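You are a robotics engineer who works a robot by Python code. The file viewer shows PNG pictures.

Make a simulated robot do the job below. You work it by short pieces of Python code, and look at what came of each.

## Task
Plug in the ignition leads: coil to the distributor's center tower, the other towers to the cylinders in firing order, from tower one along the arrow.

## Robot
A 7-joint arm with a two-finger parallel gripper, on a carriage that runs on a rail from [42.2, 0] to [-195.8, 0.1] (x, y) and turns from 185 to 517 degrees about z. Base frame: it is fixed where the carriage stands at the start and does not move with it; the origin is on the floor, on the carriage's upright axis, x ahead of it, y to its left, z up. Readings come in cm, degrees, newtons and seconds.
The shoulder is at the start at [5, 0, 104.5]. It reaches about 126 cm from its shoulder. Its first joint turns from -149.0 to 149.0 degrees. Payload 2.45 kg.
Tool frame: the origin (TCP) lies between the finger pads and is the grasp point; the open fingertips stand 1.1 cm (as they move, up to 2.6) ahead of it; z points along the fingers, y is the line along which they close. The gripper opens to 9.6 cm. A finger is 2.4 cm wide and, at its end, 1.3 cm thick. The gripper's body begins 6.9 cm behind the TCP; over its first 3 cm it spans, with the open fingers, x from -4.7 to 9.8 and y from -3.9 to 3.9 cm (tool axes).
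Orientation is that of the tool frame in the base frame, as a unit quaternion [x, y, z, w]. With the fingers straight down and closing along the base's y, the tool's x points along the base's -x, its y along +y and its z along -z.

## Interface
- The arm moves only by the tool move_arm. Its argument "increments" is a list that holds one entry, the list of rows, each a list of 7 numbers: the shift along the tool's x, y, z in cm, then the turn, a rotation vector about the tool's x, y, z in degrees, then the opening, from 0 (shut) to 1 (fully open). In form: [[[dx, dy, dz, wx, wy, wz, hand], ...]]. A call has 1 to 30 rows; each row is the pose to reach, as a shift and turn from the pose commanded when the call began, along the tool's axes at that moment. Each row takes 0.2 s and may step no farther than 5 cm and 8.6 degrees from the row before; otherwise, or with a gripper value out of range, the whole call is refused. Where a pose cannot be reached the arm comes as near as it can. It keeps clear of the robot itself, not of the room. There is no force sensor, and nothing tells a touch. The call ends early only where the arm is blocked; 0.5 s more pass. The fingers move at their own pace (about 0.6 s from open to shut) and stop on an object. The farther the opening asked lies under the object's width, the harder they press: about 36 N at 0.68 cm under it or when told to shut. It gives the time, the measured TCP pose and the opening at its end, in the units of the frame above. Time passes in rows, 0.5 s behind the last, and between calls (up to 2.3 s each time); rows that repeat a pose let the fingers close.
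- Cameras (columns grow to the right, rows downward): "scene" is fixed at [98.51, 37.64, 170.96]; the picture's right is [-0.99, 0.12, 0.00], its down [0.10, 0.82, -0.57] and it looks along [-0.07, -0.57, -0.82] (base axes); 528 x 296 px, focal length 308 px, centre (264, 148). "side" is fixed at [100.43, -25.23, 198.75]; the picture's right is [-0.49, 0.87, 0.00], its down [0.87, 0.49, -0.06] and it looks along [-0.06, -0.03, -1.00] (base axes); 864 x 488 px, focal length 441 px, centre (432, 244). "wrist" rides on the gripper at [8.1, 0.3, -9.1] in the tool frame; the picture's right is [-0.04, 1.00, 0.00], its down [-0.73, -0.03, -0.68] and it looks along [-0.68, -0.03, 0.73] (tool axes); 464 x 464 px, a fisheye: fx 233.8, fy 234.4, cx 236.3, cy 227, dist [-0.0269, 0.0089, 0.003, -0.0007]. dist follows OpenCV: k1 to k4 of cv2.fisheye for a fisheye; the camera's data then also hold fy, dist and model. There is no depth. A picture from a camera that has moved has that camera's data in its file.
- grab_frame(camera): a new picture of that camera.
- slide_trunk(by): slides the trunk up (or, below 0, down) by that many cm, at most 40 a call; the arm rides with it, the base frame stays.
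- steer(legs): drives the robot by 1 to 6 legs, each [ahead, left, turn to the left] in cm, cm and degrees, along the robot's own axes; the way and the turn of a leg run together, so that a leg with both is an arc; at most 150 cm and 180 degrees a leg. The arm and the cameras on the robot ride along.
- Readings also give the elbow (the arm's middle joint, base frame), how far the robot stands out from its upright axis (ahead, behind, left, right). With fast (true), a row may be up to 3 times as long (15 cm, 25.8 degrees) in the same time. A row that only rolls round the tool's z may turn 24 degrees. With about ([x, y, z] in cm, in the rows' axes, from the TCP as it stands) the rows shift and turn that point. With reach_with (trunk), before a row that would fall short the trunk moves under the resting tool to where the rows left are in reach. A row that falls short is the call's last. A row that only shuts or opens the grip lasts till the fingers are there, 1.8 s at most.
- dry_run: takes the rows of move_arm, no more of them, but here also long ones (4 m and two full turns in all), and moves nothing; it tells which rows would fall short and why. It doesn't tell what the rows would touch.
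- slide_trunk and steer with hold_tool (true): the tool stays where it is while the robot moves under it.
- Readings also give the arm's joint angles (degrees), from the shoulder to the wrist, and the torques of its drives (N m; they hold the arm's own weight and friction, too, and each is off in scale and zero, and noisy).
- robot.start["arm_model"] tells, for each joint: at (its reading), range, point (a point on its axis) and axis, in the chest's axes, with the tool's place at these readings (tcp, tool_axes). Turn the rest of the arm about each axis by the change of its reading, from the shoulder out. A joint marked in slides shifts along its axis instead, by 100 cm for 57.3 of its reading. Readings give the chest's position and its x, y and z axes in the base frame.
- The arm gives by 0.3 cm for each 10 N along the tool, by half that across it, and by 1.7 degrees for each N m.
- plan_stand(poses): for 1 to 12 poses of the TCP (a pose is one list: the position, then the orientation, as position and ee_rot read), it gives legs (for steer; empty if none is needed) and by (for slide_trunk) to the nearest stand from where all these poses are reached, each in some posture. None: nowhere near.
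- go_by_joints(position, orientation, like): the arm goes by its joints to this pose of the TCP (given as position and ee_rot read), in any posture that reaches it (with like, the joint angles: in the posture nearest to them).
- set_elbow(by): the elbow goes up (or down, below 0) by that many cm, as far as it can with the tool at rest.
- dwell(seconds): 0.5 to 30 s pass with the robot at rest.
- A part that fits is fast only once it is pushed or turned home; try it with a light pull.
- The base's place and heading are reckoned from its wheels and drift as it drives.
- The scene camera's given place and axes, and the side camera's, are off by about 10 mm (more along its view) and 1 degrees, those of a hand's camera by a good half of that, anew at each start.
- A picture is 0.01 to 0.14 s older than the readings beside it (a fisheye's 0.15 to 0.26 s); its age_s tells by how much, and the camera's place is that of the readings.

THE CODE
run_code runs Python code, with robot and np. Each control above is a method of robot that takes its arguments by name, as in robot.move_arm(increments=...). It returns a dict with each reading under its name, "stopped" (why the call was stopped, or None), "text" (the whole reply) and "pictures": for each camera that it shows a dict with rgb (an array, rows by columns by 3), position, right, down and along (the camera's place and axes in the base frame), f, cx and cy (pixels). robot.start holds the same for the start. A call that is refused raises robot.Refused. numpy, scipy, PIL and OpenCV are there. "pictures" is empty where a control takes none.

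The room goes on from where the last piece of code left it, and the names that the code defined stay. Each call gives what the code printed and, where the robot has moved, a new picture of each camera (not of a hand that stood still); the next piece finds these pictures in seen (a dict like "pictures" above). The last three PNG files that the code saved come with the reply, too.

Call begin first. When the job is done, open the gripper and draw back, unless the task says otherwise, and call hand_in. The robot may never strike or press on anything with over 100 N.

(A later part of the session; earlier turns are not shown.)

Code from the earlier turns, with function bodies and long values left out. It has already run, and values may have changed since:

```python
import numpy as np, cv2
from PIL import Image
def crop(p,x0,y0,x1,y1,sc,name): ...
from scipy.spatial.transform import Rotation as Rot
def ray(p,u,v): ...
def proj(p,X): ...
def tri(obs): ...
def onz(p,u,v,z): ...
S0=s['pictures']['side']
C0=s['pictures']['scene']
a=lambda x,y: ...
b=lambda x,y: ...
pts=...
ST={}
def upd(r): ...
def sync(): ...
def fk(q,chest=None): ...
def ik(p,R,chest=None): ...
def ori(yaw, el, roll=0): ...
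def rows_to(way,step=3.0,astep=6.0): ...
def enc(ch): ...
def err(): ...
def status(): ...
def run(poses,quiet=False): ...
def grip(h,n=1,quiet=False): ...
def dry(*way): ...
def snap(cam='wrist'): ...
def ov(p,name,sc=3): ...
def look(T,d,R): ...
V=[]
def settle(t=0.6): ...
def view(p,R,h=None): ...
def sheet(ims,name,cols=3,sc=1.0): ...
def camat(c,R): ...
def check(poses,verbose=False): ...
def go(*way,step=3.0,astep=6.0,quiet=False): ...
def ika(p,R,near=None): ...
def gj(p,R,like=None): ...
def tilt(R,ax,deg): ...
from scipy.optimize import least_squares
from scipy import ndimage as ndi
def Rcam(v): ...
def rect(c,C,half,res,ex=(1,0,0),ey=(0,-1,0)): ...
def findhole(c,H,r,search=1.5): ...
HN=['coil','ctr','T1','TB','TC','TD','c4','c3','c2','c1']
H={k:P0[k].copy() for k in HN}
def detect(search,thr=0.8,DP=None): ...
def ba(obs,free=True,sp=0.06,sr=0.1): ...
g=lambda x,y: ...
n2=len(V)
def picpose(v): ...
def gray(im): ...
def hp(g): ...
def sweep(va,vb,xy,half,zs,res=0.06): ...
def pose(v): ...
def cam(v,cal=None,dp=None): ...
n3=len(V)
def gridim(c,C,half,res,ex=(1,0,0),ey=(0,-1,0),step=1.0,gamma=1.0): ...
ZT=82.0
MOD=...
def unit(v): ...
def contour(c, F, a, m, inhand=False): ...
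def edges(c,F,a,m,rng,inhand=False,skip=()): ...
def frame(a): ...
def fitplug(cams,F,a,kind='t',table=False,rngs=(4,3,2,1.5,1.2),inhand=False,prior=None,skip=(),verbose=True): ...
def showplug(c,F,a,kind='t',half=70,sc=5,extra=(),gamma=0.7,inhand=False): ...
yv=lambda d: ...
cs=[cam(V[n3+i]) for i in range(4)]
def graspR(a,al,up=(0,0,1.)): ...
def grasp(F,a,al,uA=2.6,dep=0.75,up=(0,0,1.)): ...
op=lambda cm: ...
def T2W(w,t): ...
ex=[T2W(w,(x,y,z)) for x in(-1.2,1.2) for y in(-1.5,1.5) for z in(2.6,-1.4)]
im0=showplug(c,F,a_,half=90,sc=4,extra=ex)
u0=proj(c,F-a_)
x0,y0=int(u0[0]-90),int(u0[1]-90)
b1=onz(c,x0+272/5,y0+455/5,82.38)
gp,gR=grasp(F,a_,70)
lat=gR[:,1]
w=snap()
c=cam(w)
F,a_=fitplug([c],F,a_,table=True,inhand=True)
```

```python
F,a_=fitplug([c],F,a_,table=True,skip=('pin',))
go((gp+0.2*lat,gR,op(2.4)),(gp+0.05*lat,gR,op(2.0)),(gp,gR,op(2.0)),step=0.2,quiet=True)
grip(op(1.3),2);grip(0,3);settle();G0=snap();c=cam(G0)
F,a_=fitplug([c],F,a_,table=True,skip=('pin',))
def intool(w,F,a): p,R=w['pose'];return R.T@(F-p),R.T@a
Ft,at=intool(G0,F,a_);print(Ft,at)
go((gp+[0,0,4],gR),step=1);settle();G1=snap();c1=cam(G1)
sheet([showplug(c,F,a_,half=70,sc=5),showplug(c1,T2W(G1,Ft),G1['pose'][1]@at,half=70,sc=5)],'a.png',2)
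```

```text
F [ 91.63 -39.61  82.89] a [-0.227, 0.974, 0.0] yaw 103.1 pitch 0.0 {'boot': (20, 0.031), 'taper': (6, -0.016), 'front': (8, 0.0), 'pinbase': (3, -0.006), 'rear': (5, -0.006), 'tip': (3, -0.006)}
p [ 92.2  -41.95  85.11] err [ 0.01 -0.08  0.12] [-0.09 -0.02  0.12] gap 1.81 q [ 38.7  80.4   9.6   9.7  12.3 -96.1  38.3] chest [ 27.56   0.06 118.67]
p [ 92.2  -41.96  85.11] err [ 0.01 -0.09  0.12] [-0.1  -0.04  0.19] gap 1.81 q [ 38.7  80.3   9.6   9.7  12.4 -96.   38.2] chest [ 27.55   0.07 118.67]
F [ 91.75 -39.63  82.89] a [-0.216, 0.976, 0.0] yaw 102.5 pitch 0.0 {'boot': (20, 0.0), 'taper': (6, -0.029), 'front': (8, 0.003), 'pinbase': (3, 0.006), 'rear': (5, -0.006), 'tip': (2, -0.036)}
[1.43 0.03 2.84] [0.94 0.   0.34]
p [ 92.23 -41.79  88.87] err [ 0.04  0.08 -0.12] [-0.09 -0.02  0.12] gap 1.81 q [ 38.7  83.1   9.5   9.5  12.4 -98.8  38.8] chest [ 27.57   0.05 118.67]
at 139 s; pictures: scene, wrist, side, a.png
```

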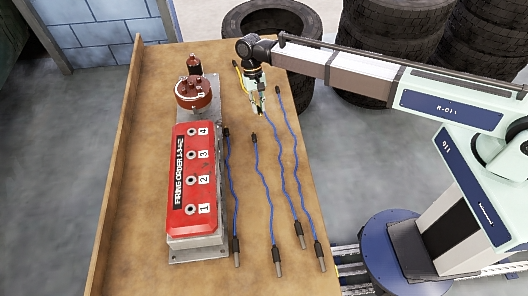

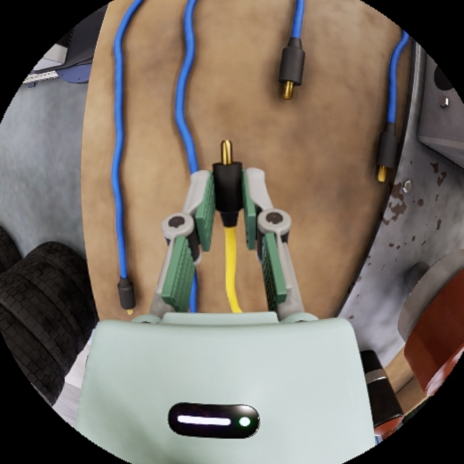

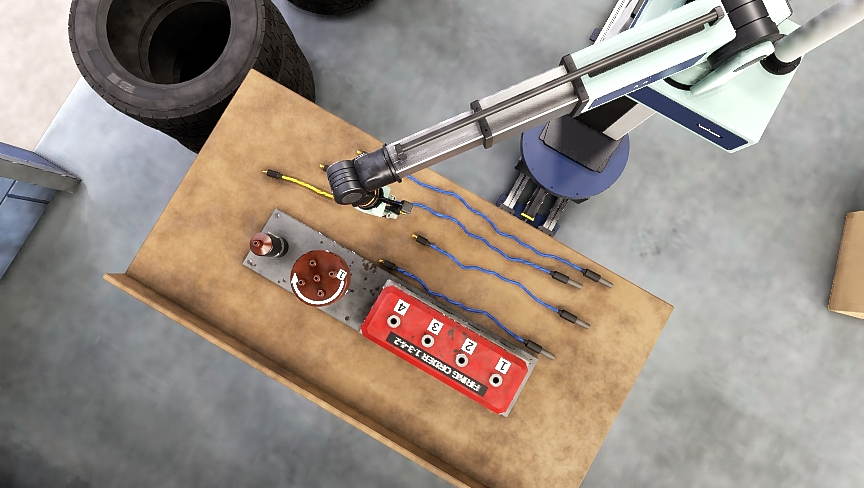

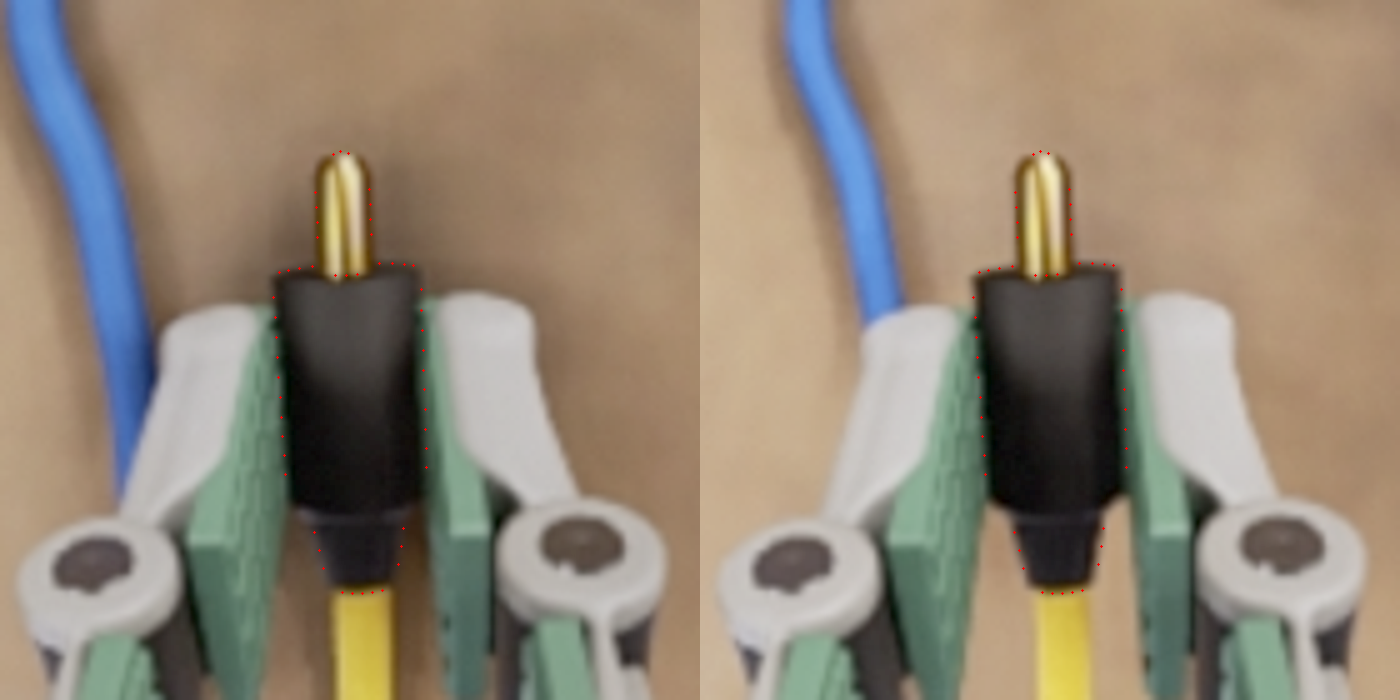

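```python
def plugR(at,yaw,axis=(0,0,-1.)):
    axis=unit(axis);zt=np.array([0,0,1.]);wt=unit(zt-(zt@at)*at)
    ww=yv(yaw);ww=unit(ww-(ww@axis)*axis)
    return np.stack([axis,ww,np.cross(axis,ww)],1)@np.stack([at,wt,np.cross(at,wt)],1).T
def plugpose(P,yaw,axis=(0,0,-1.)):
    R=plugR(at,yaw,axis);return np.asarray(P,float)-R@Ft,R
go(([96,-50,94],ori(-70,85)),([101,-58,99],ori(-50,50)),plugpose([106,-62,101],-30),step=2,astep=5)
settle();w=snap();sd=snap('side');sc_=snap('scene')
def both(name='b.png',sd=None,sc=None,box=(215,130,455,350),box2=(150,20,310,167)):
    sd=sd or snap('side');sc=sc or snap('scene')
    h=880
    A=Image.fromarray(sd['rgb']).crop(box);A=A.resize((int(A.width*h/A.height),h),Image.LANCZOS)
    B=Image.fromarray(sc['rgb']).crop(box2);B=B.resize((int(B.width*h/B.height),h),Image.LANCZOS)
    Image.fromarray(np.concatenate([np.array(A),np.array(B)],1)).save(name)
both('b.png',sd,sc_)
```

```text
p [104.12 -60.84 103.3 ] err [ 0.02  0.08 -0.01] [ 0.17  0.12 -0.03] gap 1.81 q [ 43.2  83.9   8.2   8.2  41.3 -19.  -44.5] chest [ 27.57   0.07 118.67]
at 149 s; pictures: scene, wrist, side, b.png
```

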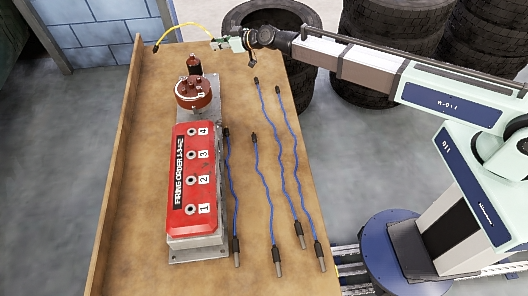

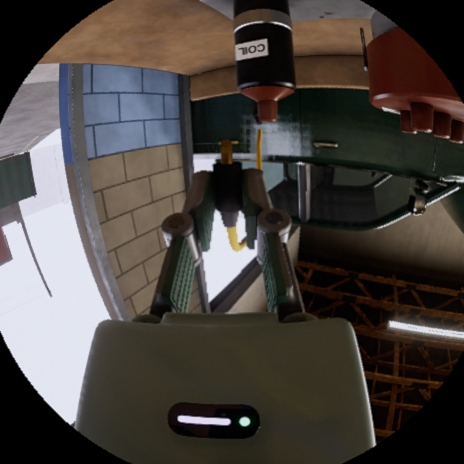

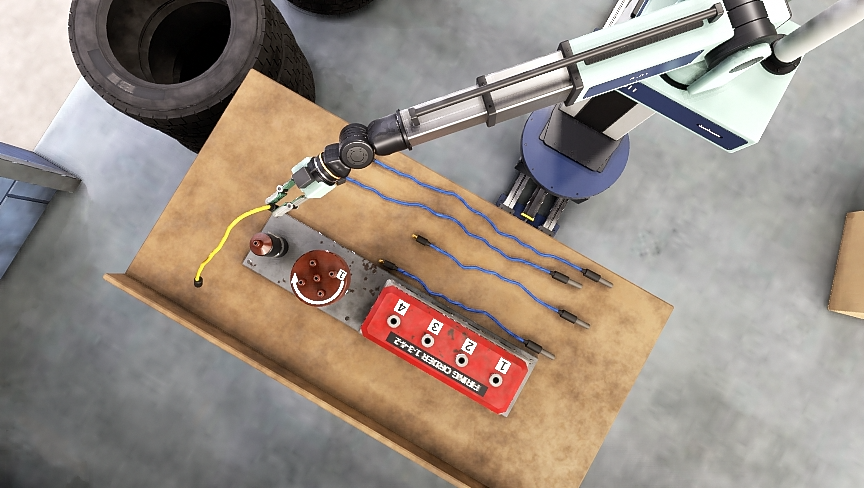

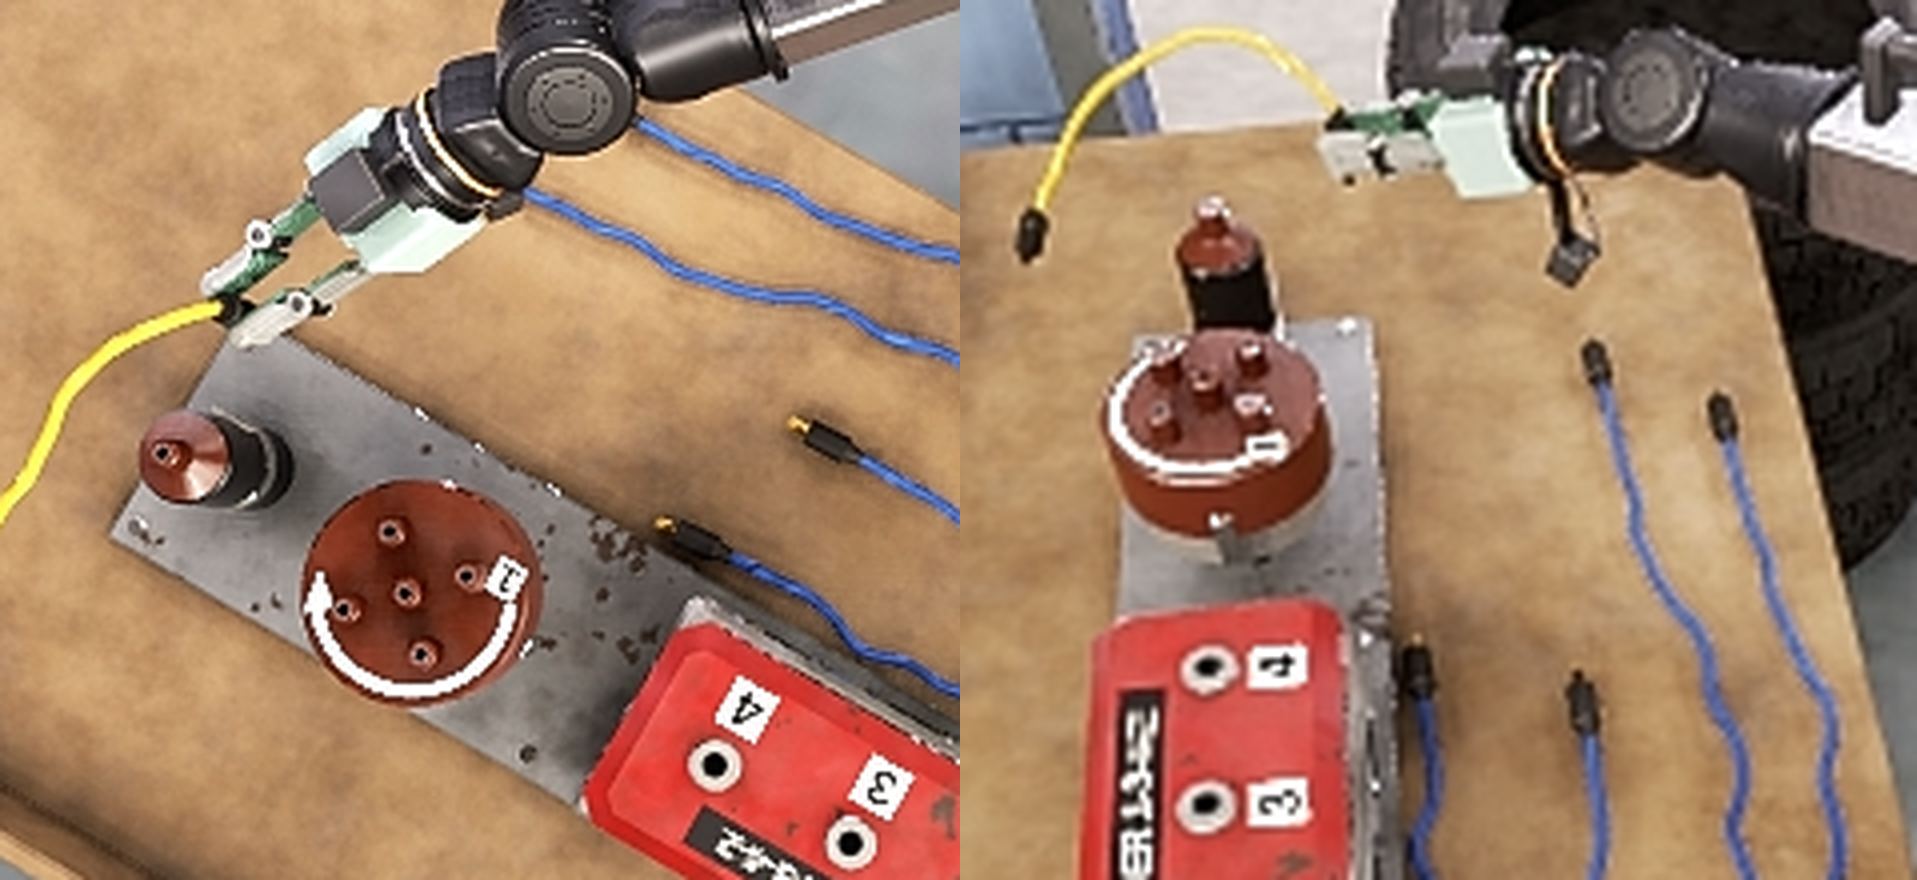

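```python
sheet([gridim(cam(V[n2+5]),(80.5,13,83.0),(2.5,6.5),0.0143,gamma=0.7),gridim(cam(V[n2+5]),(85,6.5,83.0),(2.5,6.5),0.0143,gamma=0.7),gridim(cam(V[n2+4]),(93,13,83.0),(2.5,6.5),0.0143,gamma=0.7),gridim(cam(V[n2+4]),(104.3,8.5,83.0),(2.5,6.5),0.0143,gamma=0.7)],'a.png',4)
sheet([gridim(cam(V[n2]),(98.6,-75,82.9),(2.5,4.5),0.0143,gamma=0.7),gridim(cam(V[n2+1]),(90.2,-62,82.9),(2.5,4.5),0.0143,gamma=0.7),gridim(cam(V[n2+1]),(82.3,-55.3,82.9),(2.5,4.5),0.0143,gamma=0.7),gridim(cam(V[n2+2]),(94.4,-31.4,82.9),(2.5,4.5),0.0143,gamma=0.7),gridim(cam(V[n2+2]),(104.4,-36,82.9),(2.5,4.5),0.0143,gamma=0.7)],'b.png',5)
```

```text
at 149 s; pictures: a.png, b.png
```

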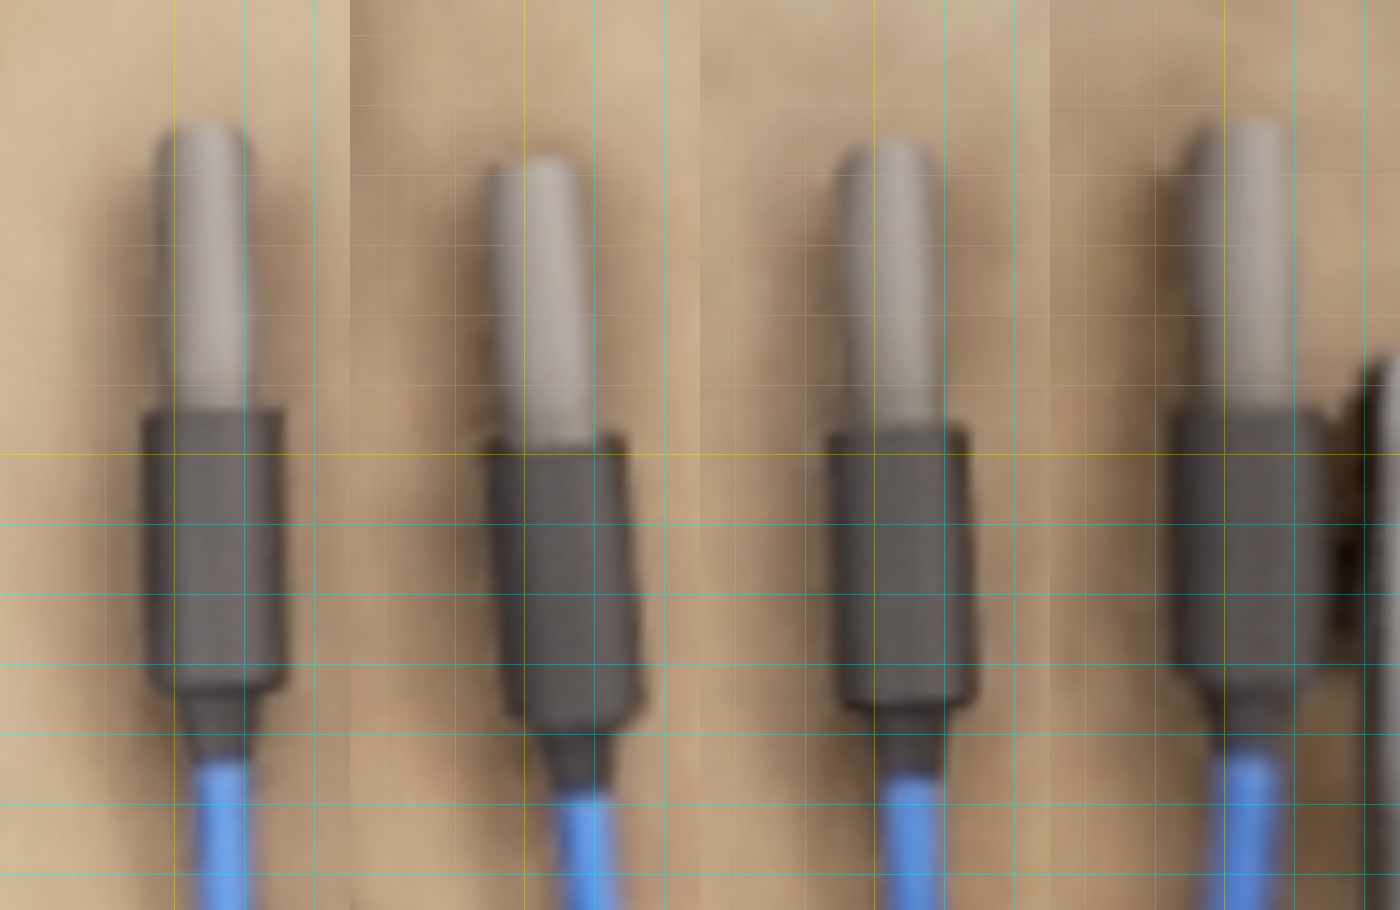

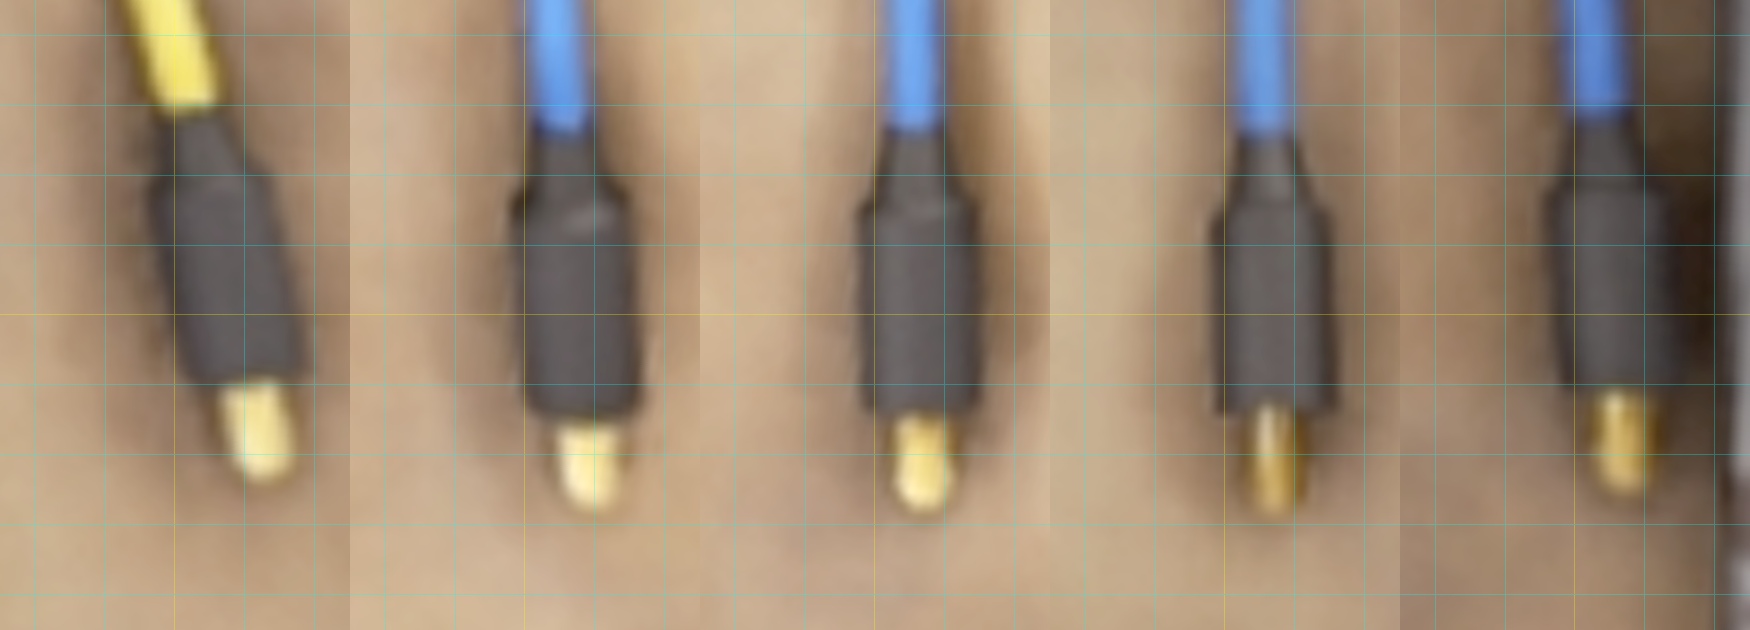

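```python
MOD['s']=dict(R=1.0,L=3.8,L2=4.0,r2=0.62,L3=5.0,r3=0.45,pr=0.7,pl=4.0,ps=3.6)
PL={}
for k,kind,vi,F0,yw in [('L4b','s',5,(81.05,13.6,83),91),('L3b','s',5,(85.45,6.7,83),93),('L2b','s',4,(93.35,13.35,83),92),('L1b','s',4,(104.65,9.1,83),90),('Ya','t',0,(99.6,-75.9,82.9),-78),('L3a','t',1,(91.05,-63.35,82.9),-86),('L4a','t',1,(83,-56.6,82.9),-88),('L2a','t',2,(95.15,-32.75,82.9),-88),('L1a','t',2,(105.1,-37.05,82.9),-86)]:
    print(k,end=' ');PL[k]=fitplug([cam(V[n2+vi])],F0,yv(yw),kind,table=True,rngs=(2,1.5,1.2),skip=('pin',) if kind=='t' else ())
PL['Yb']=(np.array([91.68,-39.56,82.89]),yv(102.6))
K3={k:H[k] for k in HN}
for k,(F_,a2) in PL.items():
    K3[k]=F_-(2.0 if k in('L1b','L2b','L3b','L4b') else 1.6)*a2
    if k[0]=='L' and k[2]=='b':K3[k[:2]+'t']=F_+4*a2
def fixcam(p,x):
    R=Rcam(p);o=dict(p);o['position']=np.array(p['position'])+x[:3];o['right'],o['down'],o['along']=(R@Rot.from_rotvec(np.radians(x[3:6])).as_matrix()).T;return o
FC={}
for nm,p,i in [('side',S0,0),('scene',C0,1)]:
    ks=[k for k in K3 if k in pts];X=np.array([K3[k] for k in ks]);U=np.array([pts[k][i] for k in ks])
    wg=np.array([0.3 if k in HN else 0.8 for k in ks])[:,None]
    o=least_squares(lambda x:np.r_[((proj(fixcam(p,x),X)-U)/wg).ravel(),x/2.0],np.zeros(6),loss='soft_l1')
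    FC[nm]=o.x;print(nm,o.x,(proj(fixcam(p,o.x),X)-U).std(0))
SD=fixcam(S0,FC['side']);SC=fixcam(C0,FC['scene'])
def tri2(us,uc): return tri([(SD,*us),(SC,*uc)])
print('held',plugpose([106,-62,101],-30)[0],proj(SD,[106,-62,104.5]),proj(SC,[106,-62,104.5]))
print(tri2((198,283),(161.6-6,48)))
```

```text
L4b F [81.   13.59 83.  ] a [-0.033, 0.999, -0.0] yaw 91.9 pitch -0.0 {'boot': (20, 0.038), 'taper': (6, 0.019), 'pin': (20, -0.116), 'front': (11, 0.0), 'rear': (5, 0.0), 'tip': (5, 0.0)}
L3b F [85.39  6.72 83.  ] a [-0.085, 0.996, -0.0] yaw 94.9 pitch -0.0 {'boot': (20, 0.026), 'taper': (6, -0.007), 'pin': (20, -0.09), 'front': (8, -0.013), 'pinbase': (3, 0.025), 'rear': (5, 0.0), 'tip': (5, 0.0)}
L2b F [93.25 13.34 83.  ] a [-0.061, 0.998, -0.0] yaw 93.5 pitch -0.0 {'boot': (20, 0.051), 'taper': (6, 0.013), 'pin': (16, -0.065), 'front': (11, -0.0), 'rear': (5, -0.013), 'tip': (5, 0.013)}
L1b F [104.66   9.21  83.  ] a [0.03, 1.0, -0.0] yaw 88.3 pitch -0.0 {'boot': (10, 0.071), 'taper': (6, 0.0), 'pin': (18, -0.064), 'front': (8, -0.043), 'pinbase': (3, 0.0), 'rear': (5, -0.014), 'tip': (5, 0.0)}
Ya F [ 99.62 -75.84  82.89] a [0.2, -0.98, -0.0] yaw -78.5 pitch -0.0 {'boot': (20, 0.014), 'taper': (6, 0.054), 'front': (11, -0.027), 'rear': (5, -0.013), 'tip': (3, -0.014)}
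L3a F [ 91.05 -63.17  82.89] a [0.071, -0.997, 0.0] yaw -85.9 pitch 0.0 {'boot': (20, 0.014), 'taper': (6, 0.035), 'front': (11, -0.014), 'rear': (5, 0.0), 'tip': (3, 0.03)}
L4a F [ 82.98 -56.55  82.89] a [0.021, -1.0, -0.0] yaw -88.8 pitch -0.0 {'boot': (20, 0.013), 'taper': (6, 0.033), 'front': (11, 0.0), 'rear': (5, 0.0), 'tip': (3, 0.014)}
L2a F [ 95.15 -32.79  82.89] a [0.035, -0.999, 0.0] yaw -88.0 pitch 0.0 {'boot': (20, 0.014), 'taper': (6, 0.014), 'front': (8, 0.014), 'pinbase': (3, -0.027), 'rear': (5, -0.014), 'tip': (3, -0.082)}
L1a F [105.05 -37.03  82.89] a [0.088, -0.996, -0.0] yaw -85.0 pitch -0.0 {'boot': (10, 0.0), 'taper': (6, 0.043), 'front': (10, 0.014), 'rear': (5, -0.014), 'tip': (3, -0.014)}
side [ 0.92  0.06 -0.56  0.1   0.17 -0.21] [0.47 0.38]
scene [-1.    0.02  1.38  0.93 -1.34  0.82] [0.45 0.35]
held [104.1  -60.92 103.31] [270.13 206.2 ] [213.19  39.63]
(array([129.44, -69.65,  98.04]), [0.08, 0.08])
at 149 s; pictures: none, as the robot has not moved
```

```python
def lean(yaw,deg): return -(np.cos(np.radians(deg))*np.array([0,0,1.])+np.sin(np.radians(deg))*yv(yaw))
P=[102,-58,110]
way=[plugpose(P,-30),plugpose(P,0),plugpose(P,30),plugpose(P,30,lean(100,20)),plugpose(P,30,lean(150,25))]
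print(check(rows_to(way,2,5)));print([ika(*w_) for w_ in way])
go(*way,step=2,astep=5);settle(1.5)
s1=snap('side');c1=snap('scene')
go(plugpose(P,30),astep=4);settle(1.5)
s2=snap('side');c2=snap('scene')
sheet([s1['rgb'][80:400,130:480],s2['rgb'][80:400,130:480]],'a.png',2,2.2)
```

```text
True
[array([ 43.16,  90.86,  12.85,  31.16, -24.46, -33.64]), array([ 51.08,  90.78,  16.41,  64.51, -54.15, -74.  ]), array([ 54.25,  90.68,  22.61,  69.93, -84.84, -87.64]), array([  53.07,   92.06,   20.45,   63.54,  -76.34, -102.29]), array([  55.18,   87.06,   21.58,   83.18,  -81.99, -114.41])]
p [ 99.41 -58.81 111.6 ] err [ 0.01 -0.07 -0.07] [-0.03 -0.18 -0.05] gap 1.81 q [  55.2   86.9   10.8   10.8   83.3  -81.9 -114.6] chest [ 27.56   0.07 118.67]
p [100.31 -59.08 112.19] err [ 0.19  0.03 -0.12] [-0.11 -0.06  0.11] gap 1.81 q [ 54.2  90.6  11.3  11.3  69.9 -84.8 -87.8] chest [ 27.57   0.05 118.67]
at 167 s; pictures: scene, wrist, side, a.png
```

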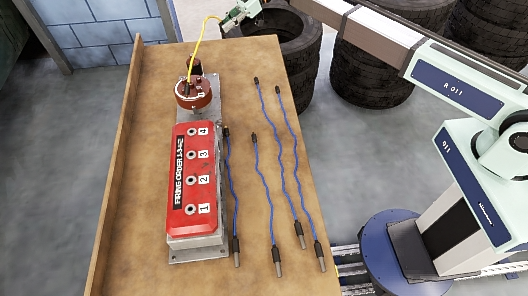

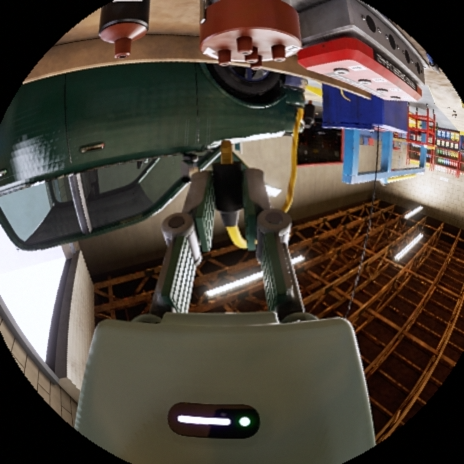

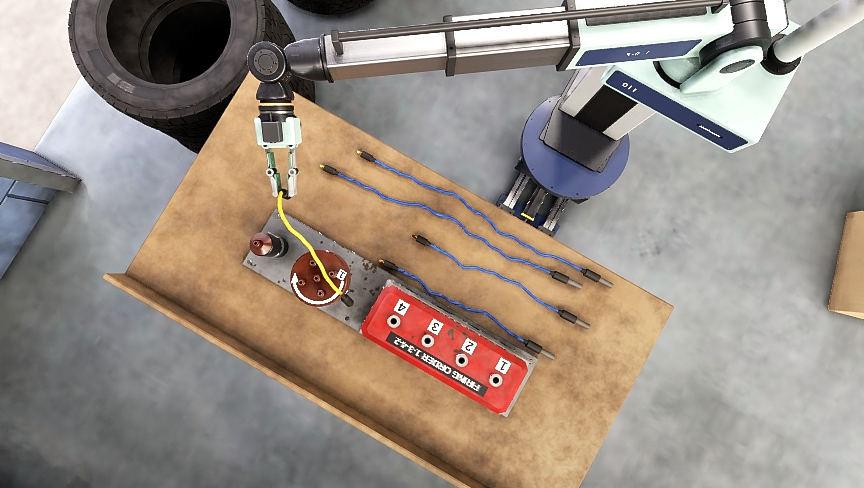

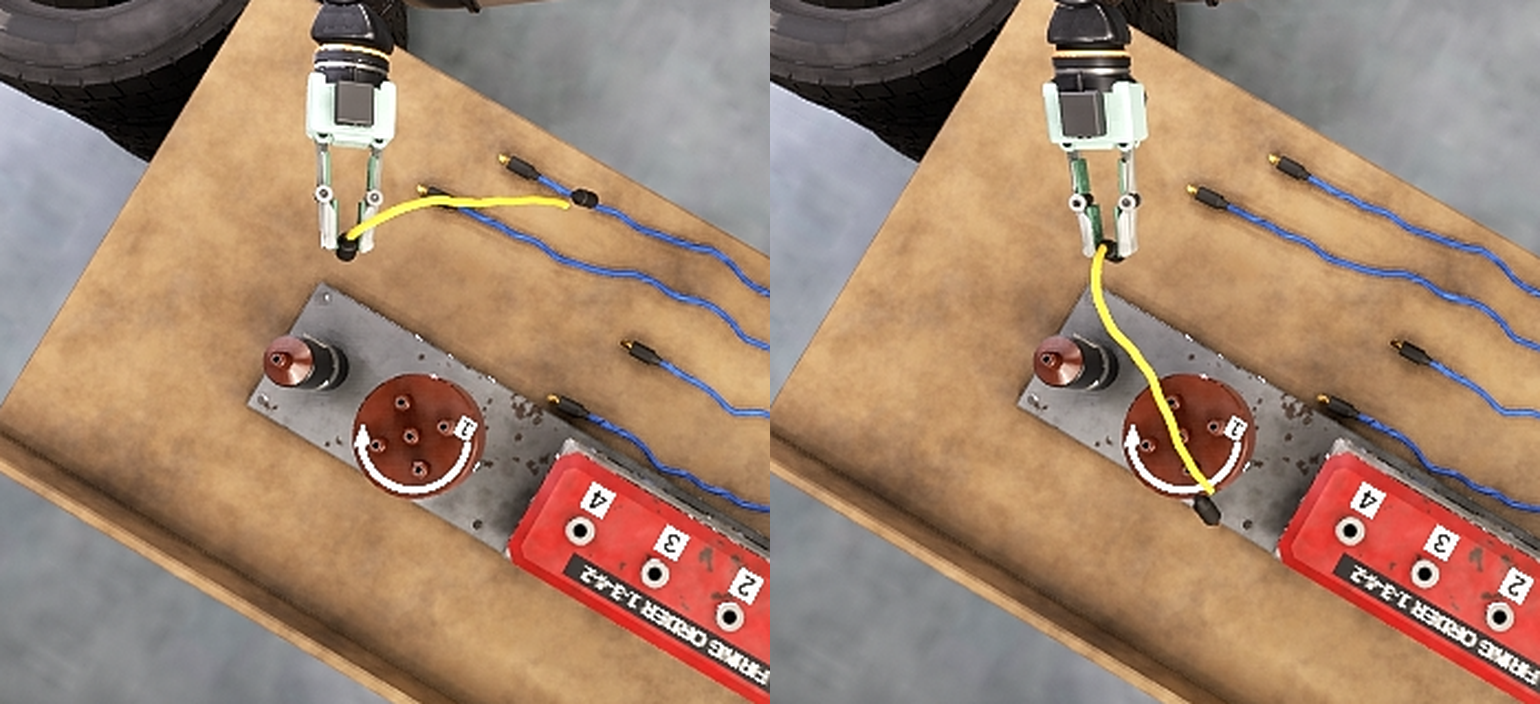

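```python
way=[plugpose(P,0),plugpose(P,0,lean(70,20)),plugpose(P,0,lean(120,25)),plugpose(P,0,lean(170,25))]
go(*way,step=2,astep=4);settle(3)
s1=snap('side')
go(plugpose(P,0,lean(170,10)),astep=3);settle(2)
s2=snap('side')
go(plugpose(P,0),astep=2);settle(2)
s3=snap('side')
sheet([x['rgb'][60:380,150:470] for x in(s1,s2,s3)],'a.png',3,1.9)
```

```text
p [ 99.18 -58.08 111.22] err [ 0.13 -0.16  0.03] [-0.06 -0.19 -0.09] gap 1.81 q [  52.3   82.8    8.     8.1  101.4  -53.9 -107.5] chest [ 27.57   0.06 118.67]
p [ 99.52 -58.01 112.03] err [ 0.07 -0.05  0.13] [-0.27 -0.01 -0.01] gap 1.81 q [ 51.8  87.6   7.9   8.   79.1 -51.8 -87.4] chest [ 27.56   0.06 118.67]
p [ 99.83 -58.02 112.31] err [ 0.02 -0.   -0.  ] [-0.08  0.03 -0.03] gap 1.81 q [ 51.1  90.7   8.2   8.2  64.5 -54.1 -74.1] chest [ 27.57   0.06 118.67]
at 188 s; pictures: scene, wrist, side, a.png
```

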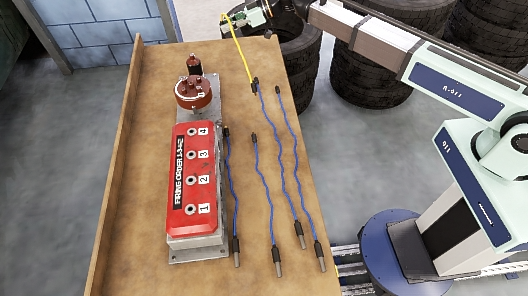

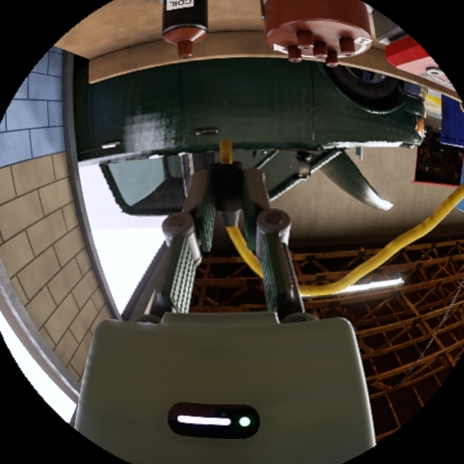

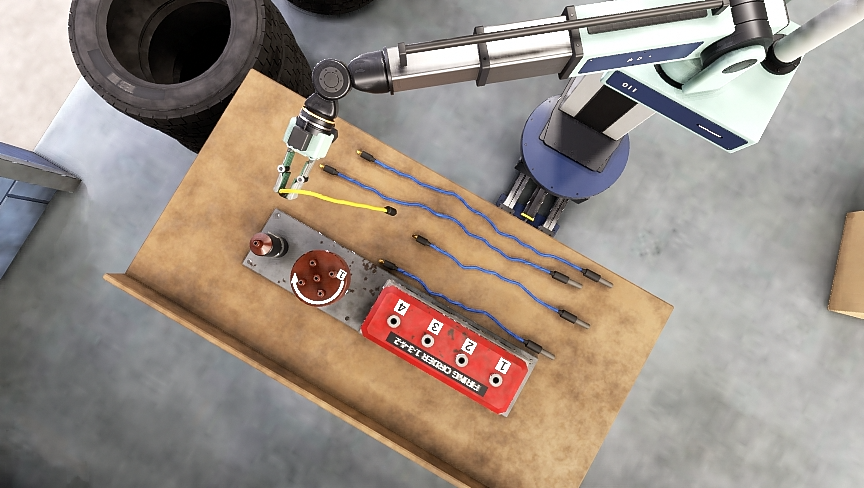

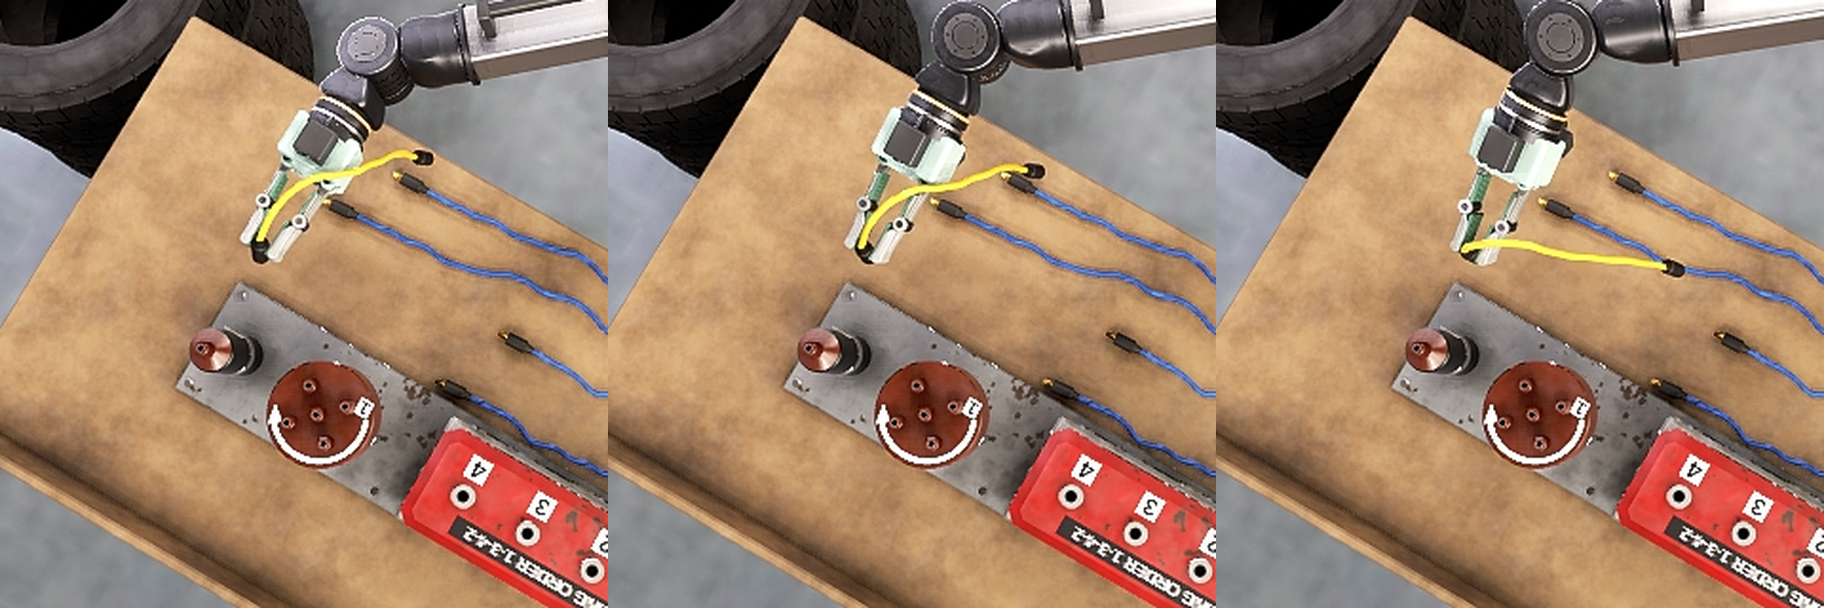

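```python
ims=[]
for t in (3,6,12):
    settle(t);ims.append(snap('side')['rgb'][60:380,150:470])
sheet(ims,'a.png',3,1.9)
```

```text
at 212 s; pictures: scene, wrist, side, a.png
```

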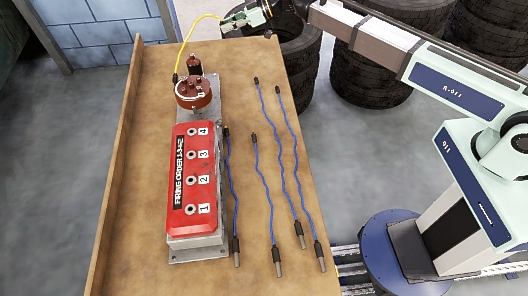

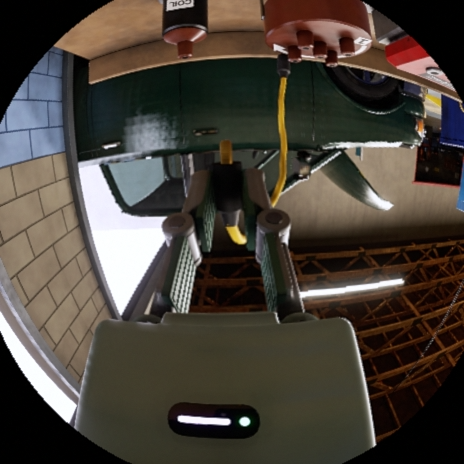

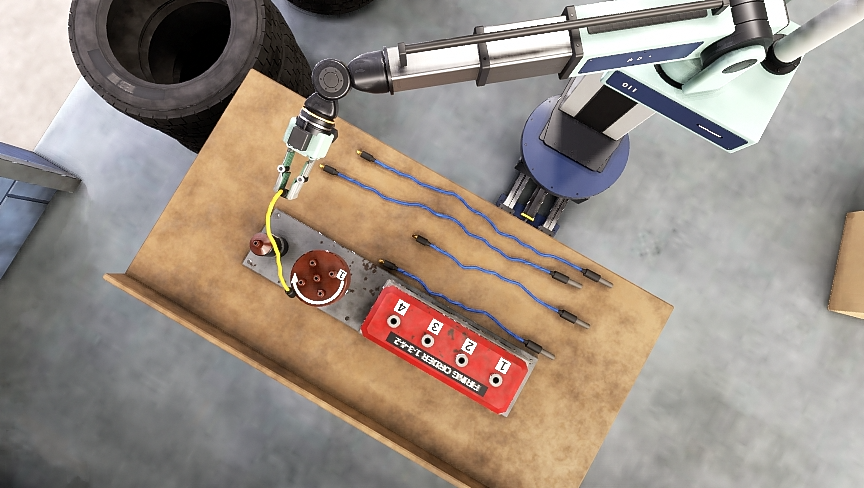

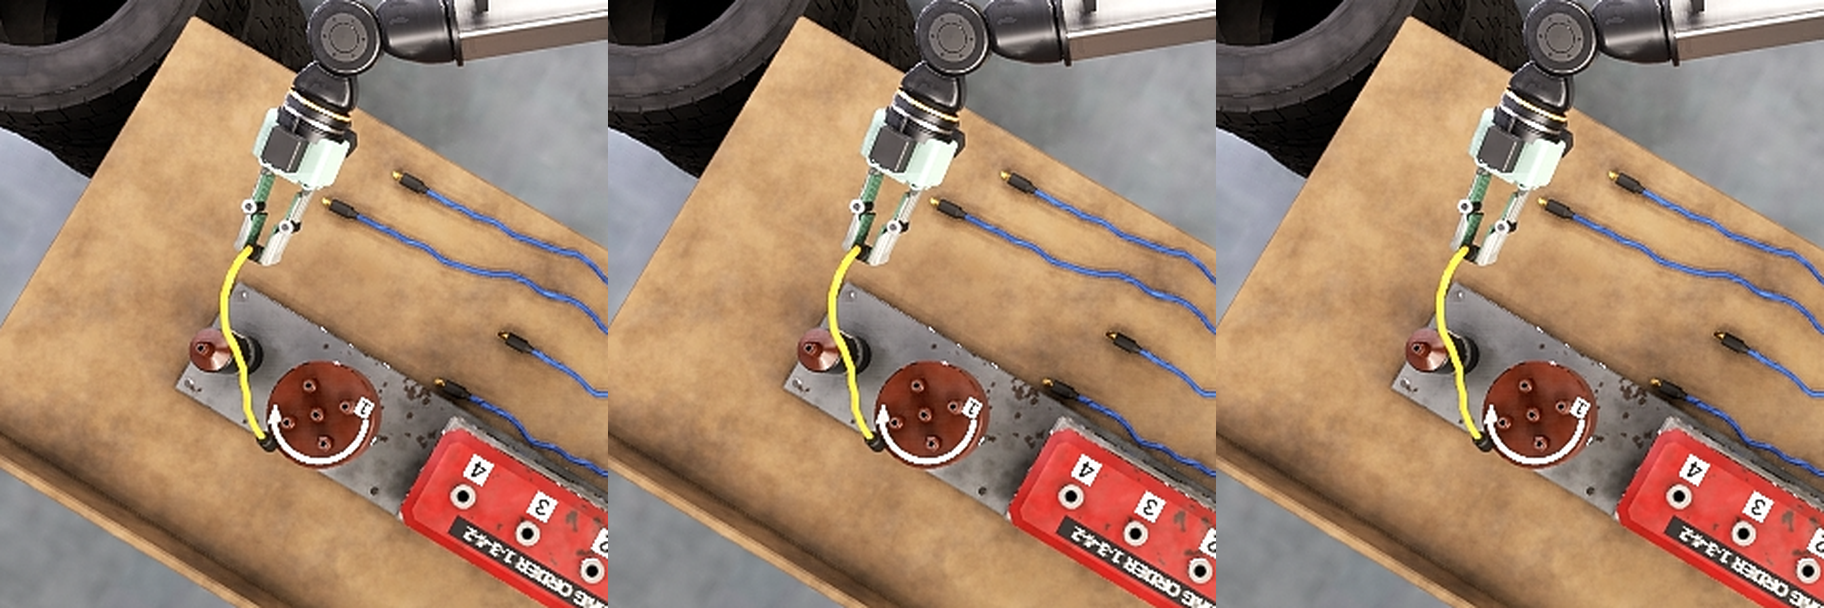

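```python
Hc=H['coil'].copy()
go(plugpose([104,-59,110],42),step=2,astep=3,quiet=True);settle(3)
go(plugpose(Hc+[0,0,9],42),step=1.2,quiet=True);settle(2)
go(plugpose(Hc+[0,0,2.5],42),step=1);settle(2)
w=snap();c=cam(w)
def inhand(w,kind,wsd=0.05,asd=0.02,verbose=True):
    c=cam(w);p,R=w['pose'];F0=p+R@Ft;a0=R@at;v=unit(F0-c['position'])
    pr=lambda F2,a2:np.r_[((F2-2*a2)-(F0-2*a0))@v/wsd,(a2-a0)@v/asd,(a2@R[:,1])/0.004]
    F,a=fitplug([c],F0,a0,kind,prior=pr,rngs=(2.5,1.5,1.2),skip=('pin',) if kind=='t' else (),verbose=verbose)
    f2,a2=intool(w,F,a);print('in tool',f2,a2.round(3).tolist(),'was',Ft,at.round(3).tolist());return F,a
F,a_=inhand(w,'t')
def ring(Hh,r,n=16,dz=0): return [Hh+np.array([r*np.cos(t),r*np.sin(t),dz]) for t in np.linspace(0,2*np.pi,n,endpoint=False)]
def showins(w,F,a,kind,Hh,half=60,sc=7,gamma=0.55):
    r=0.9 if kind=='t' else 1.45
    im=showplug(cam(w),F,a,kind,half=half,sc=sc,extra=ring(Hh,r*0.55)+ring(Hh,r,24,-0.0)+[Hh],gamma=gamma)
    return im[::-1,::-1]
sheet([showins(w,F,a_,'t',Hc,half=75,sc=6)],'a.png',1)
```

```text
p [113.73 -64.6  102.78] err [ 0.1  -0.05 -0.04] [-0.05  0.15  0.28] gap 1.81 q [ 49.9  85.3  16.2  16.3  69.8 -90.3 -95.4] chest [ 27.57   0.06 118.67]
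F [115.32 -63.12 100.45] a [-0.008, -0.012, -1.0] yaw -121.7 pitch -89.2 {'boot': (19, 0.0), 'taper': (5, -0.065), 'front': (8, 0.003), 'pinbase': (3, 0.006), 'rear': (5, 0.0), 'tip': (3, -0.036)}
in tool [ 1.4  -0.01  2.91] [0.944, -0.001, 0.329] was [1.43 0.03 2.84] [0.94, 0.004, 0.341]
at 228 s; pictures: scene, wrist, side, a.png
```

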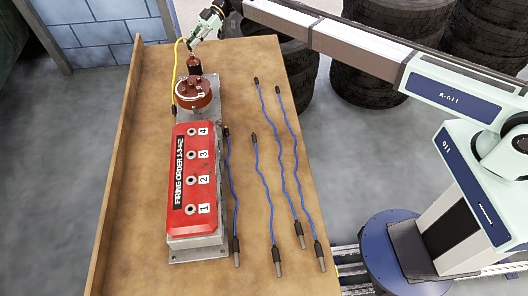

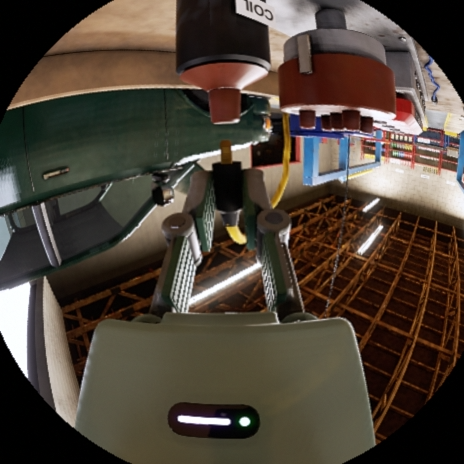

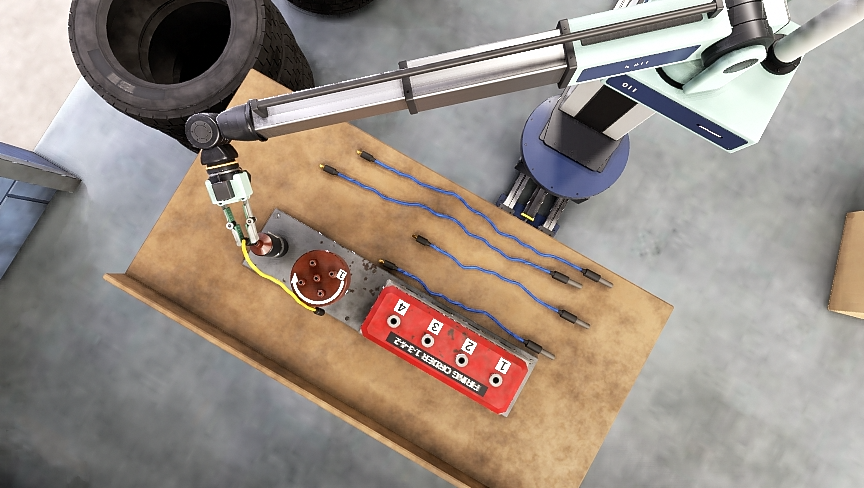

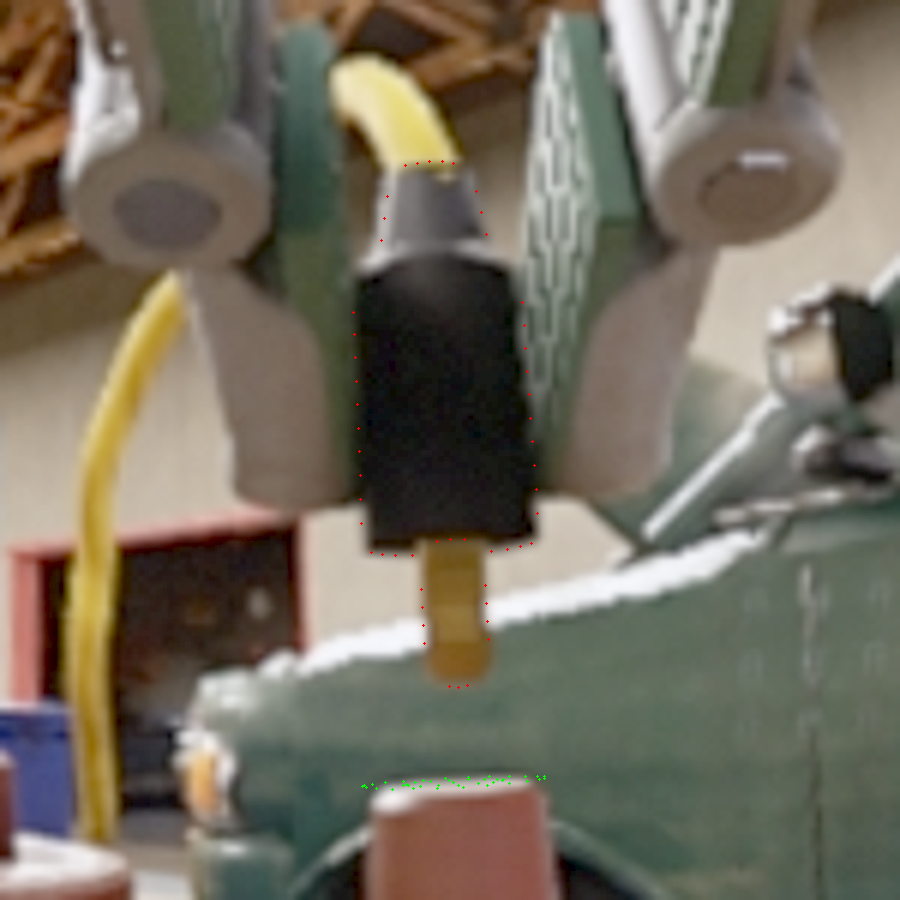

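```python
Ft=np.array([1.42,0.0,2.87]);at=unit([0.942,0,0.336])
def stepto(P,yaw,step=0.25,axis=(0,0,-1.)):
    r=go(plugpose(P,yaw,axis),step=step,quiet=True);settle(0.5);w=snap();w['contact']=True
    e=err();print('cmd',np.round(P,2),'err',e[0],e[1],'tq',ST['r']['joint torques'],'gap',ST['gap']);return w
def insview(w,kind,Hh,half=50,sc=5):
    c=cam(w);p,R=w['pose'];return showins(w,p+R@Ft,R@at,kind,Hh,half,sc)
ims=[]
for dz in (1.7,1.1,0.6):
    w=stepto(Hc+[0,0,dz],42);ims.append(insview(w,'t',Hc))
sheet(ims,'a.png',3)
```

```text
cmd [115.24 -63.07  99.71] err [ 0.01 -0.03 -0.13] [-0.11  0.22  0.14] tq [0.77, 28.72, -6.53, -1.68, 1.83, -0.44, 0.15] gap 1.81
cmd [115.24 -63.07  99.11] err [-0.04  0.19  0.09] [ 0.09 -0.04  0.22] tq [4.03, 27.71, -7.9, -2.66, 0.99, -0.62, 0.22] gap 1.81
cmd [115.24 -63.07  98.61] err [-0.05  0.06  0.2 ] [ 0.18 -0.28  0.21] tq [4.0, 26.25, -7.93, -2.74, 0.47, -0.56, 0.28] gap 1.81
at 233 s; pictures: scene, wrist, side, a.png
```

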